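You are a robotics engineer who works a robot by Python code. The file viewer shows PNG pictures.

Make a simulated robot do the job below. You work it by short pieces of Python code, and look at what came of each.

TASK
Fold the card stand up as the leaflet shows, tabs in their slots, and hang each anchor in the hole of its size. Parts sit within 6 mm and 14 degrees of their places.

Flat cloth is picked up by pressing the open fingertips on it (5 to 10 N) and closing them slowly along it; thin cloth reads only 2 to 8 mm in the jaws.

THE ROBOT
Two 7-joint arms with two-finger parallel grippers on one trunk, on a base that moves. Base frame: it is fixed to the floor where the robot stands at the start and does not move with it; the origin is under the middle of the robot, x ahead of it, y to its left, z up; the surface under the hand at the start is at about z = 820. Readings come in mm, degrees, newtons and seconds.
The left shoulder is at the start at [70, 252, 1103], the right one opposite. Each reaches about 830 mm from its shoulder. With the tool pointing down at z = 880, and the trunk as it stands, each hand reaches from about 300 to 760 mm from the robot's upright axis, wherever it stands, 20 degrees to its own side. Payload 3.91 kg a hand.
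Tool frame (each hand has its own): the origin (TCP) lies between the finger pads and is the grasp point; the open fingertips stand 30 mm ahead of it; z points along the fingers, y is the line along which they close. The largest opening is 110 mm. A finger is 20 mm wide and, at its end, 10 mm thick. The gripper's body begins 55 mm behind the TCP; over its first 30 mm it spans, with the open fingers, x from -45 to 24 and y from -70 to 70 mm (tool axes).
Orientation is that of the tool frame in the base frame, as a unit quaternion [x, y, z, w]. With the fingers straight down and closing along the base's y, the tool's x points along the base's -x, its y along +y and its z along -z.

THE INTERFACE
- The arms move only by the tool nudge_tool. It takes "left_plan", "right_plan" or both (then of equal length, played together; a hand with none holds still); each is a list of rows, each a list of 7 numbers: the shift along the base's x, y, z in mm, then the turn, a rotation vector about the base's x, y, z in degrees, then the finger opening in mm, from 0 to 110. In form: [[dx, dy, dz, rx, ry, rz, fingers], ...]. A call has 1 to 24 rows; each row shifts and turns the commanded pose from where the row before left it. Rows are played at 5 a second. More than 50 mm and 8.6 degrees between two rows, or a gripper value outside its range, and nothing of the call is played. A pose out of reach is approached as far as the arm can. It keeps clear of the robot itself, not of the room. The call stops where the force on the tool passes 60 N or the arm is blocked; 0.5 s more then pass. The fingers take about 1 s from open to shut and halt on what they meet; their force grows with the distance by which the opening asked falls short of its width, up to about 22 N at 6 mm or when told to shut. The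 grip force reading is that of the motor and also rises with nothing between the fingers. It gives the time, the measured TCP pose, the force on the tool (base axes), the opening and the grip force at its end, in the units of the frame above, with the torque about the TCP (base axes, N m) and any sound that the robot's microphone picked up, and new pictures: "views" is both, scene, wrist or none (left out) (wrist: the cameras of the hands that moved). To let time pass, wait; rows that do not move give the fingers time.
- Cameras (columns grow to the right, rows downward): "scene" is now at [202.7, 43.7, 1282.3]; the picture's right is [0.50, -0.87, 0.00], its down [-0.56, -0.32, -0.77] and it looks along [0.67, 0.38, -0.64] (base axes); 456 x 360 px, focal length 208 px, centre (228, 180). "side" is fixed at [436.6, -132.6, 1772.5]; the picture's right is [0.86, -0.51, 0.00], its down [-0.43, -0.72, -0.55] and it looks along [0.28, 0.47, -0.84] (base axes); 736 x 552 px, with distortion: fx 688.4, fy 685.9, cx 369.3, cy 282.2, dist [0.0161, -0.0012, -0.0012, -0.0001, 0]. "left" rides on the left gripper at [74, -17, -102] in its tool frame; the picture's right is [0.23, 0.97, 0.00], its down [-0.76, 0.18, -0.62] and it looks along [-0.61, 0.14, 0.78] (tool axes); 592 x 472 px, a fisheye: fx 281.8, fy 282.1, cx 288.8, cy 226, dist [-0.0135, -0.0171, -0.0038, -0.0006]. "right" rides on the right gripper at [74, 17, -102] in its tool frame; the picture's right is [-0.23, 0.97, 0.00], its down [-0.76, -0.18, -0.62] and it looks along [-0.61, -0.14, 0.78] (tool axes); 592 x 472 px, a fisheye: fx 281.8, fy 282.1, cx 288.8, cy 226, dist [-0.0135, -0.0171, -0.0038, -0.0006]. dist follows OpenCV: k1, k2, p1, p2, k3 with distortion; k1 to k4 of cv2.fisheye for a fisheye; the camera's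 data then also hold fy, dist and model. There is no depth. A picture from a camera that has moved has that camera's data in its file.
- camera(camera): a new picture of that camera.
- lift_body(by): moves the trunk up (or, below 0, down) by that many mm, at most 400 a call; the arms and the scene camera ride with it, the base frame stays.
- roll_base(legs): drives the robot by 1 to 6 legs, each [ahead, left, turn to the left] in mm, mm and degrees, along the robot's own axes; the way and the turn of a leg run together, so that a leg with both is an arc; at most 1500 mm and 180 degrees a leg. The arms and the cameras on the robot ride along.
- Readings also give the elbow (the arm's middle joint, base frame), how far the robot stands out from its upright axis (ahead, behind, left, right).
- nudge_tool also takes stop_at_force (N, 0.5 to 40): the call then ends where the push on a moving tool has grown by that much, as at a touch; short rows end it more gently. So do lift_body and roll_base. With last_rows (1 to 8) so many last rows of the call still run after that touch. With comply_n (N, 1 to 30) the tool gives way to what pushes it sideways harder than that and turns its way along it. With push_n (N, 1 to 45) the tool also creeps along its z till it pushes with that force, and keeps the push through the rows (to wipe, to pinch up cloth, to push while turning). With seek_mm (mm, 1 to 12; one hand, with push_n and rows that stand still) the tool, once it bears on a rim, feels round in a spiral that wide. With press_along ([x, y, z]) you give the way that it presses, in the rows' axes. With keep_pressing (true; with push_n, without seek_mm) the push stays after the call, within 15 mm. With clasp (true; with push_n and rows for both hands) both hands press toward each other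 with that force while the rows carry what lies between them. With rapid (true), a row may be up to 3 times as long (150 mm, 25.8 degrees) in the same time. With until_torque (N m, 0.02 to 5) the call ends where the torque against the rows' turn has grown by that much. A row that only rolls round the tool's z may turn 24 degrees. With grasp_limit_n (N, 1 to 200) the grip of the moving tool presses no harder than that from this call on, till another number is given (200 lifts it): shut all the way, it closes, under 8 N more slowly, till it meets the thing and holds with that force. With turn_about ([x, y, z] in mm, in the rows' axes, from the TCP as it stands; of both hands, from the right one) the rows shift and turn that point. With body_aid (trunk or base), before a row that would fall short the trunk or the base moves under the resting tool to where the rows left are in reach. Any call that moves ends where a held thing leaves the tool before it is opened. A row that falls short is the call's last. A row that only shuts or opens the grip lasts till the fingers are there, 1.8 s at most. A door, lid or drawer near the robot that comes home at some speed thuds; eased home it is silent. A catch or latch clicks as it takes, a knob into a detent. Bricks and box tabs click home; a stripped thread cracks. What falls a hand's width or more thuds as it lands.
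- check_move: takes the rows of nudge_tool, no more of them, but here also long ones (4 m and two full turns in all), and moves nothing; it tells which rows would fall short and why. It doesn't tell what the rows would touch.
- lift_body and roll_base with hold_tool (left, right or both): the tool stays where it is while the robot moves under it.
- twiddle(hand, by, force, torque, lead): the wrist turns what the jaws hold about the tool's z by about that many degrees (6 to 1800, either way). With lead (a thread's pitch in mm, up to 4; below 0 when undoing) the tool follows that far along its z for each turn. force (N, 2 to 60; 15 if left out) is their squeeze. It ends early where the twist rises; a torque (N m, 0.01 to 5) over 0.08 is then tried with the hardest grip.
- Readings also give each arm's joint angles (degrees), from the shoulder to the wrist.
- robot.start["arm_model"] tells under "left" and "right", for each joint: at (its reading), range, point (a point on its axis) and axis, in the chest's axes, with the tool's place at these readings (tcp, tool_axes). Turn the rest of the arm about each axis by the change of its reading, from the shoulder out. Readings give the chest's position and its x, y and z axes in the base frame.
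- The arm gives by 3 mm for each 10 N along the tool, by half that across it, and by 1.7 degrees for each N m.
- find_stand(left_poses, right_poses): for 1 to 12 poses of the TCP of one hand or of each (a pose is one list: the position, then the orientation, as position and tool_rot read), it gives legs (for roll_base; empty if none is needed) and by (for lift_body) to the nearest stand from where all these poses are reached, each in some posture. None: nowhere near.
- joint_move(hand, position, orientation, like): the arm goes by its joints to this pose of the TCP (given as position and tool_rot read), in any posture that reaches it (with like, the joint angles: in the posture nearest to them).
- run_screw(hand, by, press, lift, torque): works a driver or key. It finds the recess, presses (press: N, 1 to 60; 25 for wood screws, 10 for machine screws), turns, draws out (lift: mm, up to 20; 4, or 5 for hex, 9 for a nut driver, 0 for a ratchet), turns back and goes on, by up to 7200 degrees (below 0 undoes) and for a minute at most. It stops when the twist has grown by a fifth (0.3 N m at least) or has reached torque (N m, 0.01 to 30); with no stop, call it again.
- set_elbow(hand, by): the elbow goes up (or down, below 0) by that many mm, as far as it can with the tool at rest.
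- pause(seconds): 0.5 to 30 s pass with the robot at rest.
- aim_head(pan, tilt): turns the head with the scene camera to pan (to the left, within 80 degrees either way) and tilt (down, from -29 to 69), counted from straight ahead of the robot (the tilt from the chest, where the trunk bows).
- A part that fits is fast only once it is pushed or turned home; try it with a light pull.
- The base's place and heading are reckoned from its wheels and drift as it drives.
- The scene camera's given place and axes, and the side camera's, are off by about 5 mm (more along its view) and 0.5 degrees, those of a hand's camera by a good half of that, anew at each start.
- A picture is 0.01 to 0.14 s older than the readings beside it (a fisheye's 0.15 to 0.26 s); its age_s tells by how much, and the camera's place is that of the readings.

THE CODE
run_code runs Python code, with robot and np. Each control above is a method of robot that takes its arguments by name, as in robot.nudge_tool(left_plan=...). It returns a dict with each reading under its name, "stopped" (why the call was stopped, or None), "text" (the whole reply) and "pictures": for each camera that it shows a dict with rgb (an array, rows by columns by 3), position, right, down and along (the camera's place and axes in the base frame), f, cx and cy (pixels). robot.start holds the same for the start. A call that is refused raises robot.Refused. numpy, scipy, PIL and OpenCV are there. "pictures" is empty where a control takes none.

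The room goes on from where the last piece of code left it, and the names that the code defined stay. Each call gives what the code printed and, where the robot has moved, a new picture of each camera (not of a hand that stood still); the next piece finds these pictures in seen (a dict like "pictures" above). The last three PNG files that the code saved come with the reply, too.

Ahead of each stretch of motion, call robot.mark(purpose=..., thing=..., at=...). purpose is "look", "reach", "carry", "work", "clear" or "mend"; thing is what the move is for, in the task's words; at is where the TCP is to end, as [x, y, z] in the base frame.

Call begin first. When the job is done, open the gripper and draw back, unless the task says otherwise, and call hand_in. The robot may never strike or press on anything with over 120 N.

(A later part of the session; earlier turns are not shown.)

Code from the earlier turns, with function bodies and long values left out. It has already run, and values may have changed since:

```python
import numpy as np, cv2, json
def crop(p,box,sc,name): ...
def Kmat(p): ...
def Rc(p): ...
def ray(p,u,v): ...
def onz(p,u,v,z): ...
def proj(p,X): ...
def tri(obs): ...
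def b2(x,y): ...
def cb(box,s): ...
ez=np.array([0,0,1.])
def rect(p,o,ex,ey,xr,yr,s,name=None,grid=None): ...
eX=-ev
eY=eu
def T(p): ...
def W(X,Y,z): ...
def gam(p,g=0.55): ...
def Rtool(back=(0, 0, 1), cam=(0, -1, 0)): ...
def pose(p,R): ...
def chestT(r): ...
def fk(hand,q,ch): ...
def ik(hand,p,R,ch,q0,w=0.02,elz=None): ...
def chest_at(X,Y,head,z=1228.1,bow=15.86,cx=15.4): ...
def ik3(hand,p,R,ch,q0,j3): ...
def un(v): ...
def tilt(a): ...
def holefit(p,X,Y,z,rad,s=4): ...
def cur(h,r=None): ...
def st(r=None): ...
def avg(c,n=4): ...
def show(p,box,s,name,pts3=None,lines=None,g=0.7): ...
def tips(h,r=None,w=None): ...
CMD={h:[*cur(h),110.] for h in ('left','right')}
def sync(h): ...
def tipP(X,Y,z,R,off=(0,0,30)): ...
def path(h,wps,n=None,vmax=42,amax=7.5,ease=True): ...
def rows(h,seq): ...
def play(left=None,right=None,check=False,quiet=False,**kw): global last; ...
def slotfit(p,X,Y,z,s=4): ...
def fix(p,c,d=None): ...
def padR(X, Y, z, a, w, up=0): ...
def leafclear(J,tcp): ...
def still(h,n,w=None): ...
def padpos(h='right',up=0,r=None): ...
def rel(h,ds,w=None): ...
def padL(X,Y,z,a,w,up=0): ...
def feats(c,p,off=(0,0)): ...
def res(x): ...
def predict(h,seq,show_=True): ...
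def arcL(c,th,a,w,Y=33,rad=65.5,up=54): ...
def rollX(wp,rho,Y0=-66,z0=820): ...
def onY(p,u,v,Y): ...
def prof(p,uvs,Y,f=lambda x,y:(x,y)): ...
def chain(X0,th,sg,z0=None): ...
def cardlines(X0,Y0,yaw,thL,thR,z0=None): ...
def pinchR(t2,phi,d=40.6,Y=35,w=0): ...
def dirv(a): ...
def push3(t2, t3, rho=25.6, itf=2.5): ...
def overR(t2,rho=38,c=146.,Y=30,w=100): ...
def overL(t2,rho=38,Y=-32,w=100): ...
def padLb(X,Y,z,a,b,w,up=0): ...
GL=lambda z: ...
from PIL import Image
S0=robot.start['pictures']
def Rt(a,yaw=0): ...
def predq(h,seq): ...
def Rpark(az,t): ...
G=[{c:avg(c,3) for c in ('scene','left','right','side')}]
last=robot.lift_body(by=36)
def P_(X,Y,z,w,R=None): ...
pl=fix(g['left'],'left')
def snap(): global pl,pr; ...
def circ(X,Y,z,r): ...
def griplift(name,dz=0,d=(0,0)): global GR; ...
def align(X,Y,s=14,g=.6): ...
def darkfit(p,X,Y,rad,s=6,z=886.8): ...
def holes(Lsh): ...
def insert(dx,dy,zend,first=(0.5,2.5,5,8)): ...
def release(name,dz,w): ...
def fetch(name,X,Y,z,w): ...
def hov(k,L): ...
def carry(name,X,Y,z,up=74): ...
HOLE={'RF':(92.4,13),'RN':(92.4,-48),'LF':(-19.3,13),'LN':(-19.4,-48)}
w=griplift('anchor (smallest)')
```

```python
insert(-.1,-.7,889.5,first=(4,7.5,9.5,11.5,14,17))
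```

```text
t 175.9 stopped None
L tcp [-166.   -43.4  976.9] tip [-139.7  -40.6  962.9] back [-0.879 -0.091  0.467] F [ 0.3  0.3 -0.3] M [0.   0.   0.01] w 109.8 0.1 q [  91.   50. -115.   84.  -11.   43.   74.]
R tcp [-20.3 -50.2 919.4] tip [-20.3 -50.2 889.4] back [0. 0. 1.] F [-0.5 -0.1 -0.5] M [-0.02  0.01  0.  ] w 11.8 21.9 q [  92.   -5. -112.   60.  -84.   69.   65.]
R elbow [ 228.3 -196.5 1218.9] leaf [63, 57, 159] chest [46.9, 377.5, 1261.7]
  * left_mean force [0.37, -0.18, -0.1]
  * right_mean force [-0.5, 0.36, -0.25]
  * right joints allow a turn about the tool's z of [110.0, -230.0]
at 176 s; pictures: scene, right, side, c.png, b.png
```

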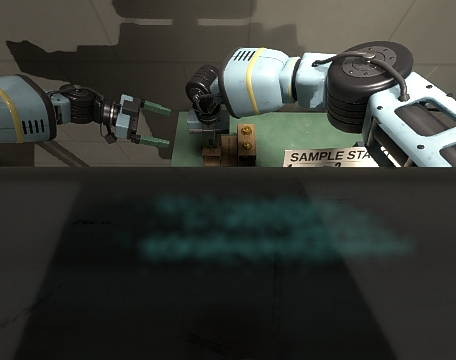

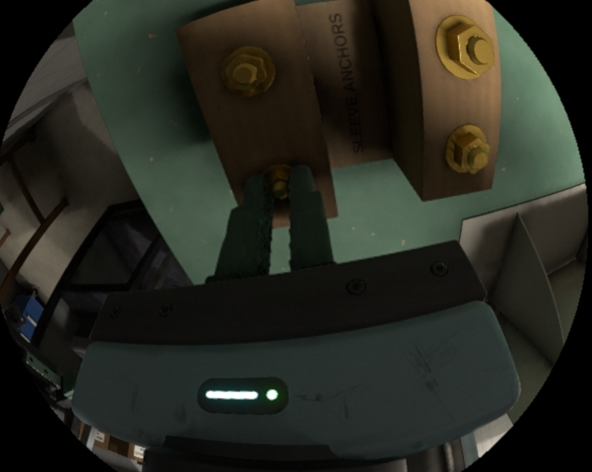

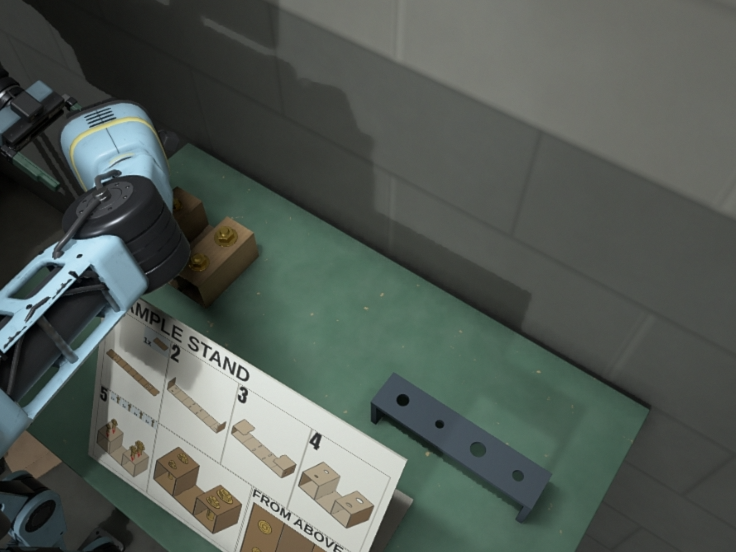

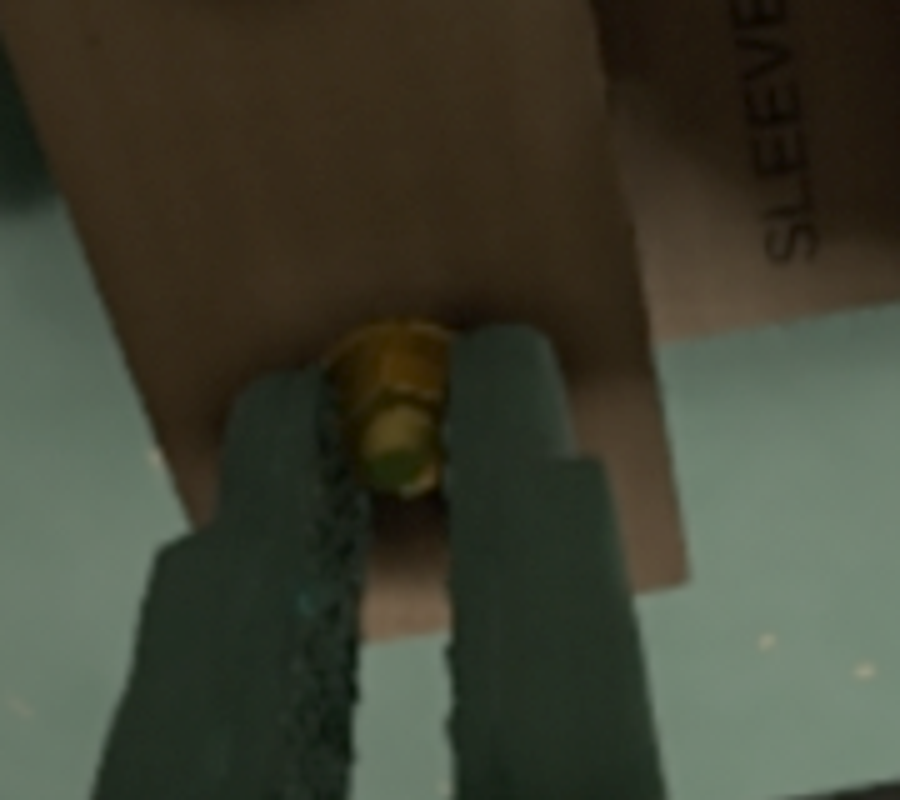

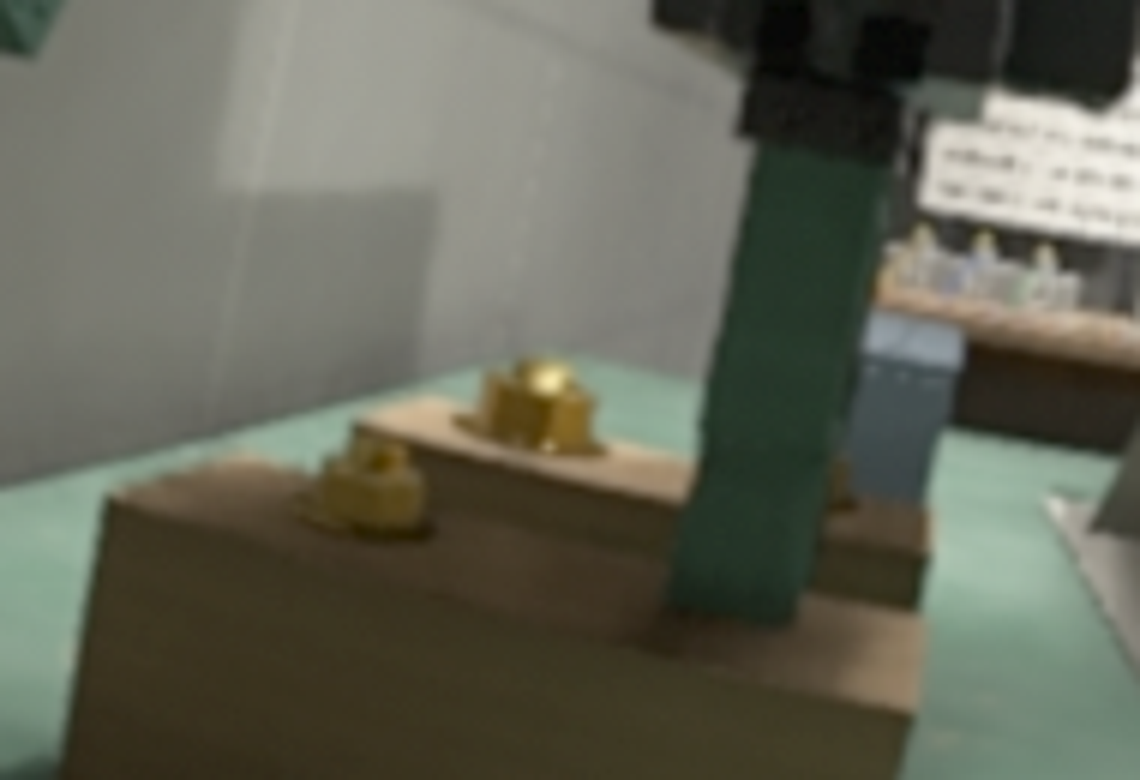

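```python
release('anchor (smallest)',0,23)
t=T(CMD['right'][0])
sr=[P_(t[0],t[1],898,23),P_(t[0],t[1],918,26)]
sv=list(CMD['right']); CMD['right']=list(sr[-1])
sr+=path('right',[P_(t[0]+20,t[1]+3,960,40),P_(270,-15,1030,90)]); CMD['right']=sv
pL,RL,wL=CMD['left']; sl=path('left',[[pL-45*RL[:,2]+25*ez,RL,wL]],n=len(sr))
sr+=[sr[-1]]*2; sl+=[sl[-1]]*2
c=predict('right',sr); print(T(predq('left',sl)[-1][1][3]),T(np.array(last['left_elbow'])))
if c>25 and play(left=sl,right=sr,check=True):
    robot.mark(purpose='clear',thing='card stand',at=list(map(float,sr[-1][0])))
    play(left=sl,right=sr); snap()
g=G[-1]
crop(gam(g['side'],.8),(105,175,275,320),6,'/tmp/a.png')
show(pl,(200,50,390,190),5,'/tmp/b.png'); Image.open('/tmp/b.png').rotate(180).save('/tmp/b.png')
Image.fromarray(((g['side']['rgb'].astype(int)+S0['side']['rgb'])//2).astype(np.uint8)).resize((1104,828)).save('/tmp/c.png')
```

```text
released 23.0 None []
pred right leaf [62, 73, 80, 94, 103, 113, 115, 107, 105, 107, 109, 111, 112, 112, 112] q end [ 109.   38. -110.   86.  -79.   78.   46.]
[-480.4 -320.3 1247.2] [-459.7 -298.  1220.6]
check: every row is in reach
t 180.0 stopped None
L tcp [-205.3  -47.8 1023.3] tip [-179.   -45.  1009.3] back [-0.879 -0.091  0.467] F [ 0.3 -0.1  0.2] M [ 0.03 -0.03  0.01] w 109.8 0.0 q [  97.   56. -116.   86.  -13.   49.   78.]
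R tcp [ 270.   -14.2 1059.2] tip [ 269.8  -14.1 1029.2] back [ 0.005 -0.003  1.   ] F [-0.2  1.1 -0.6] M [0.   0.01 0.03] w 91.1 0.1 q [ 108.   38. -109.   86.  -80.   78.   46.]
R elbow [ 467.2 -246.1 1305.5] leaf [157, 133, 114] chest [46.5, 377.5, 1261.9]
  * left_mean force [0.06, -0.02, 0.12]
  * right_mean force [0.4, -0.36, -0.17]
  * left joints allow a turn about the tool's z of [280.0, -110.0]
  * right joints allow a turn about the tool's z of [130.0, -210.0]
at 180 s; pictures: scene, right, left, side, a.png, b.png, c.png
```

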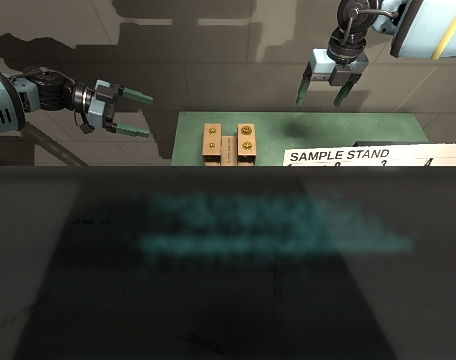

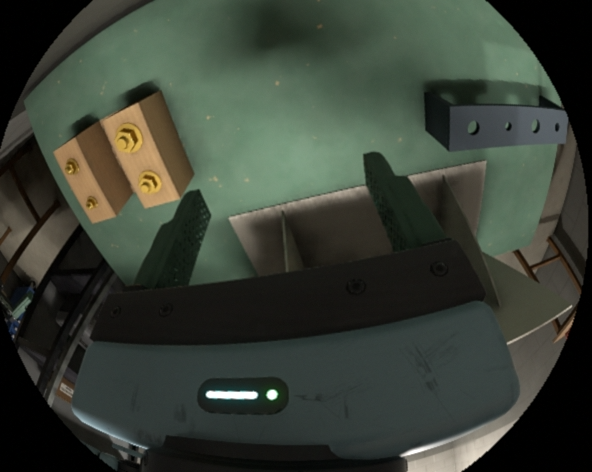

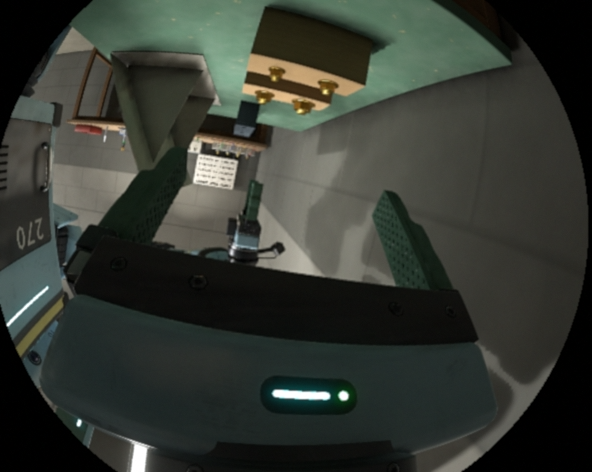

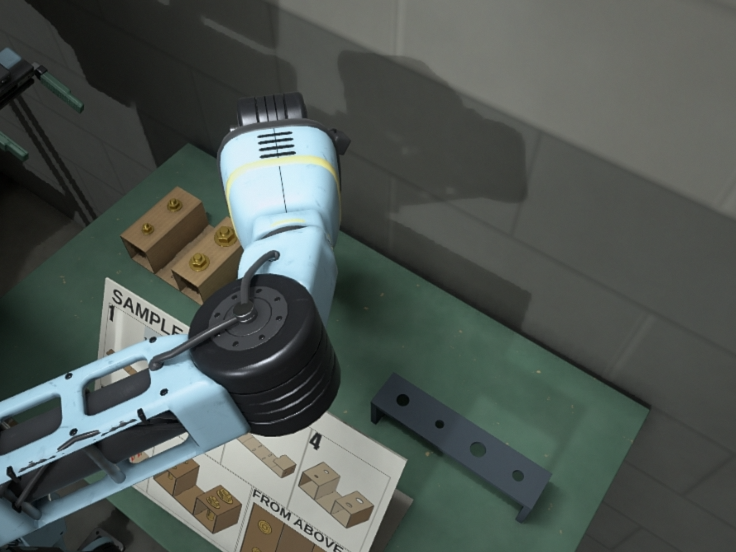

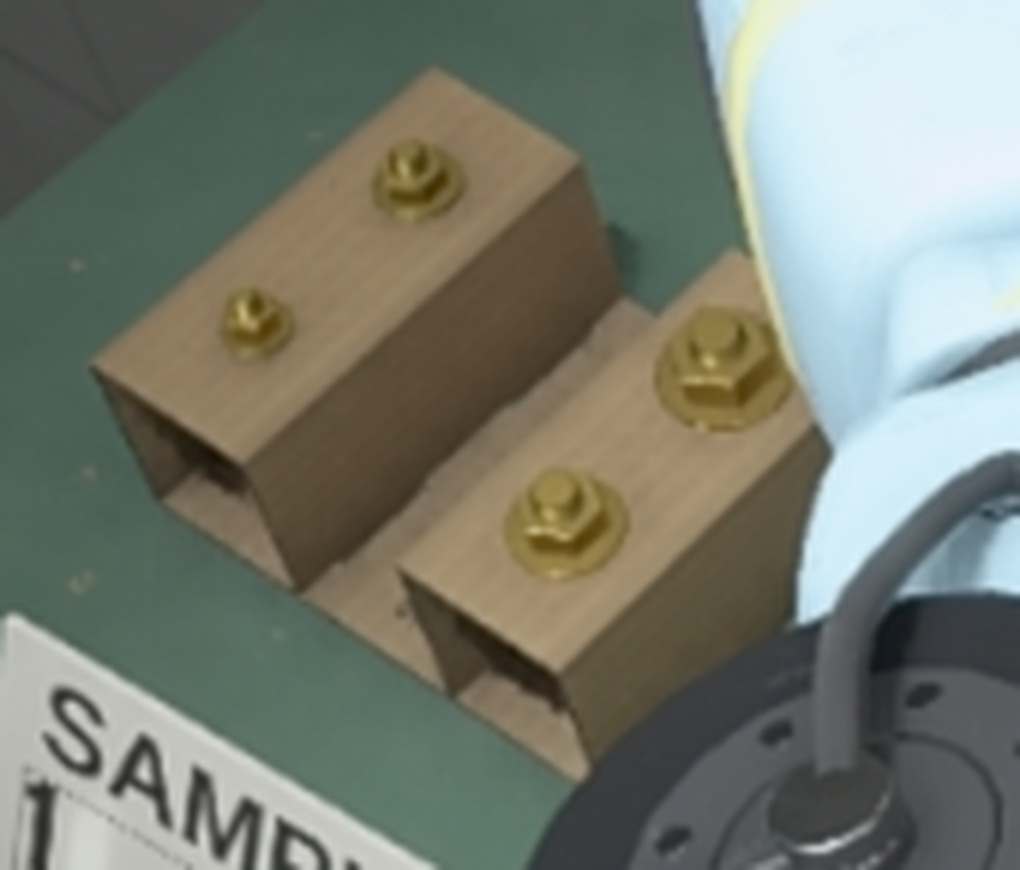

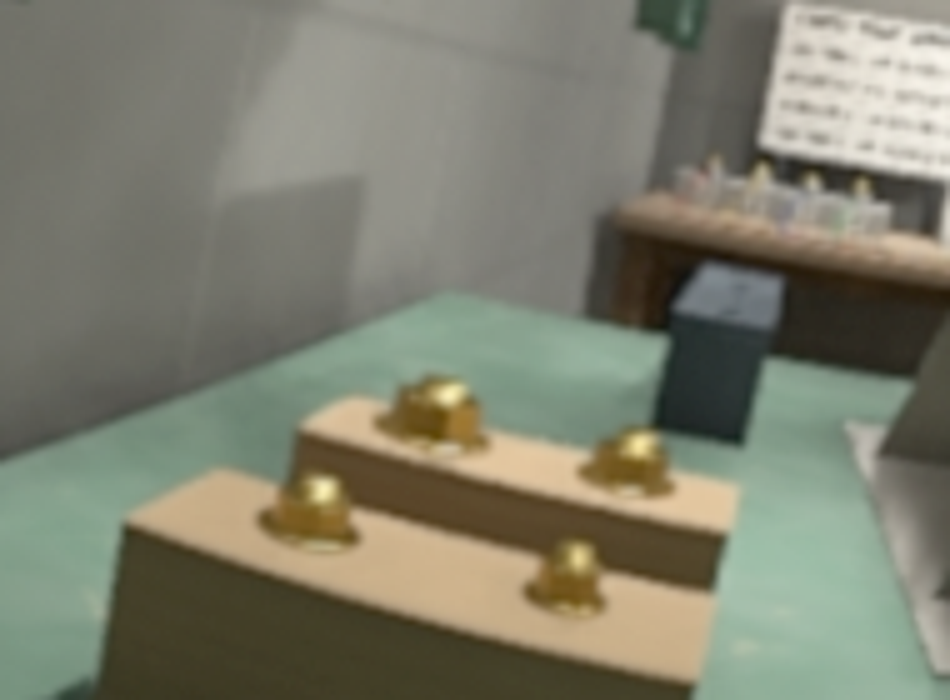

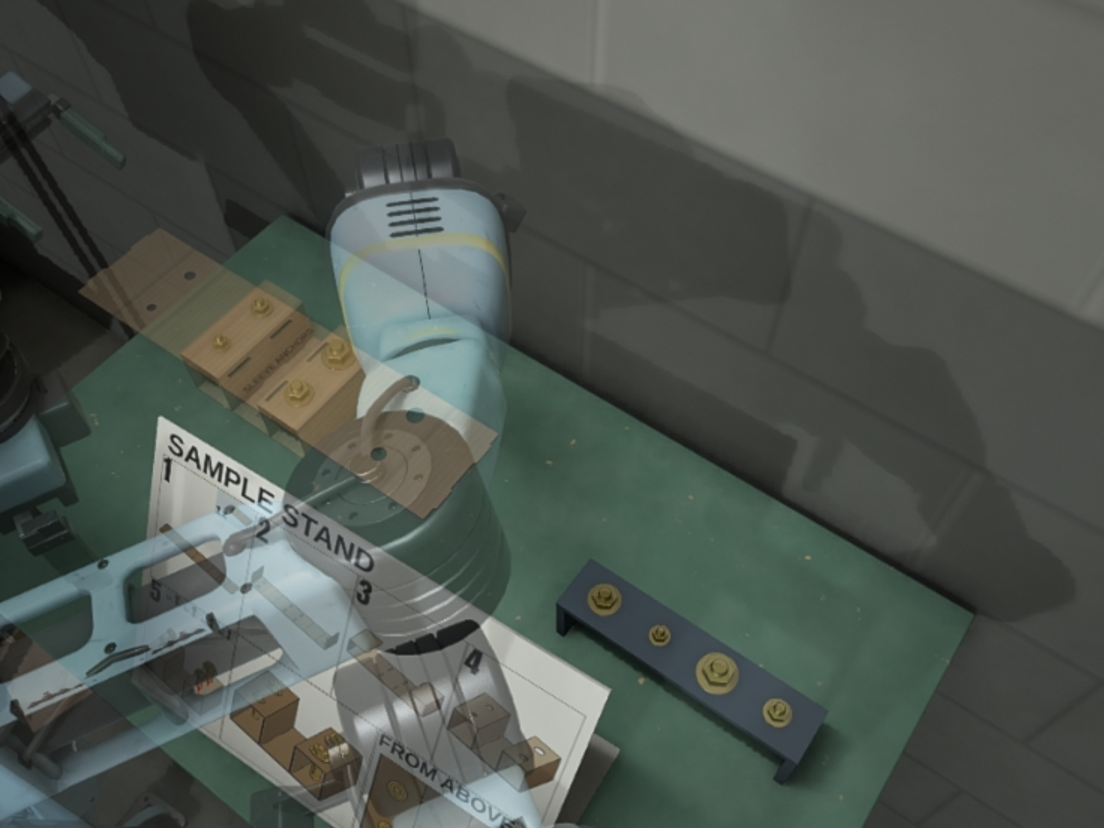

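```python
g=G[-1]; ps=fix(g['side'],'side')
rect(gam(ps,.8),W(0,0,888),eX,-eY,(-70,140),(-60,100),5,'/tmp/a.png',10)
show(ps,(105,175,275,320),6,'/tmp/b.png',lines=cardlines(34,-16.5,0,(90,90,90),(90,90,90)),pts3=[W(34+sx*56.3,-16.5+sy*30.7,z) for sx,sy,z in ((-1,-1,899),(-1,1,901),(1,-1,903),(1,1,905))],g=.8)
```

```text
at 180 s; pictures: a.png, b.png
```

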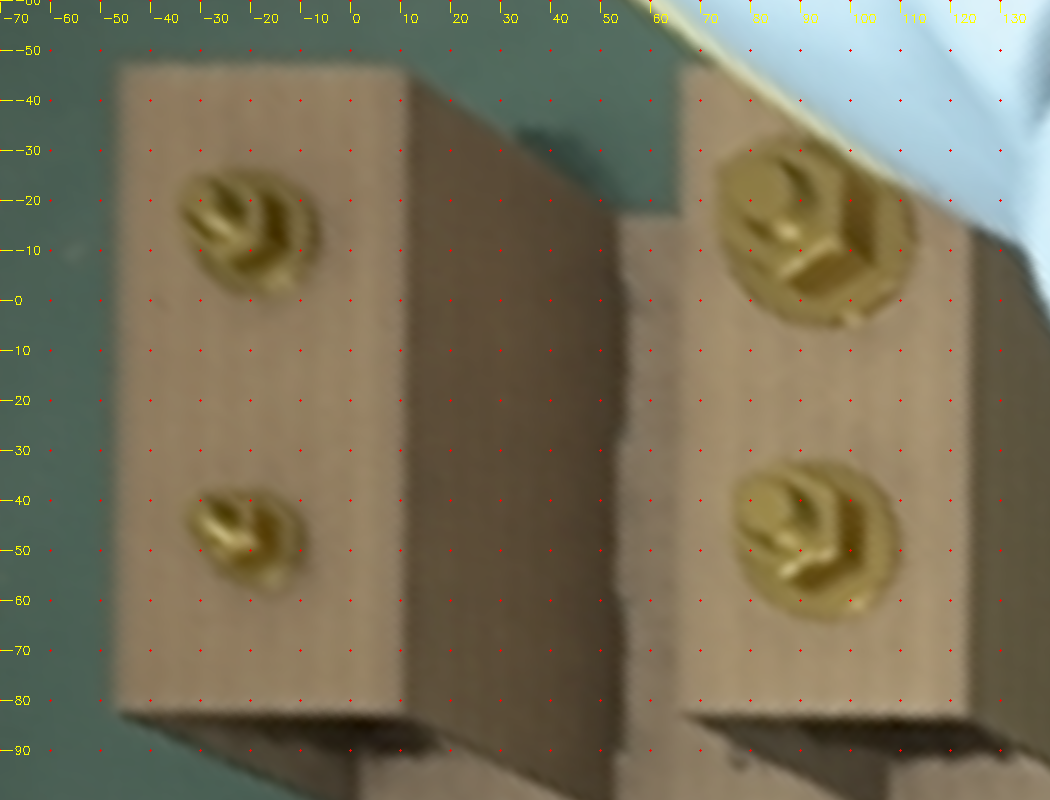

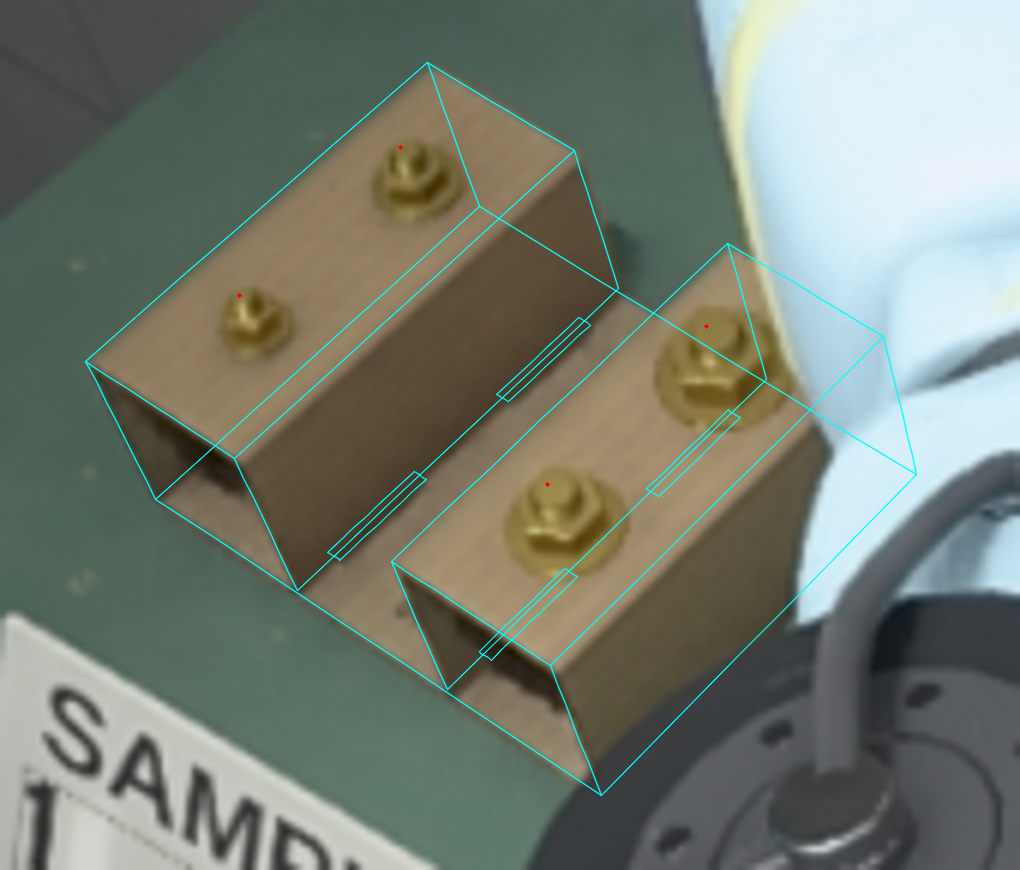

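Request:
hand_in()

```text
Handed in.
```

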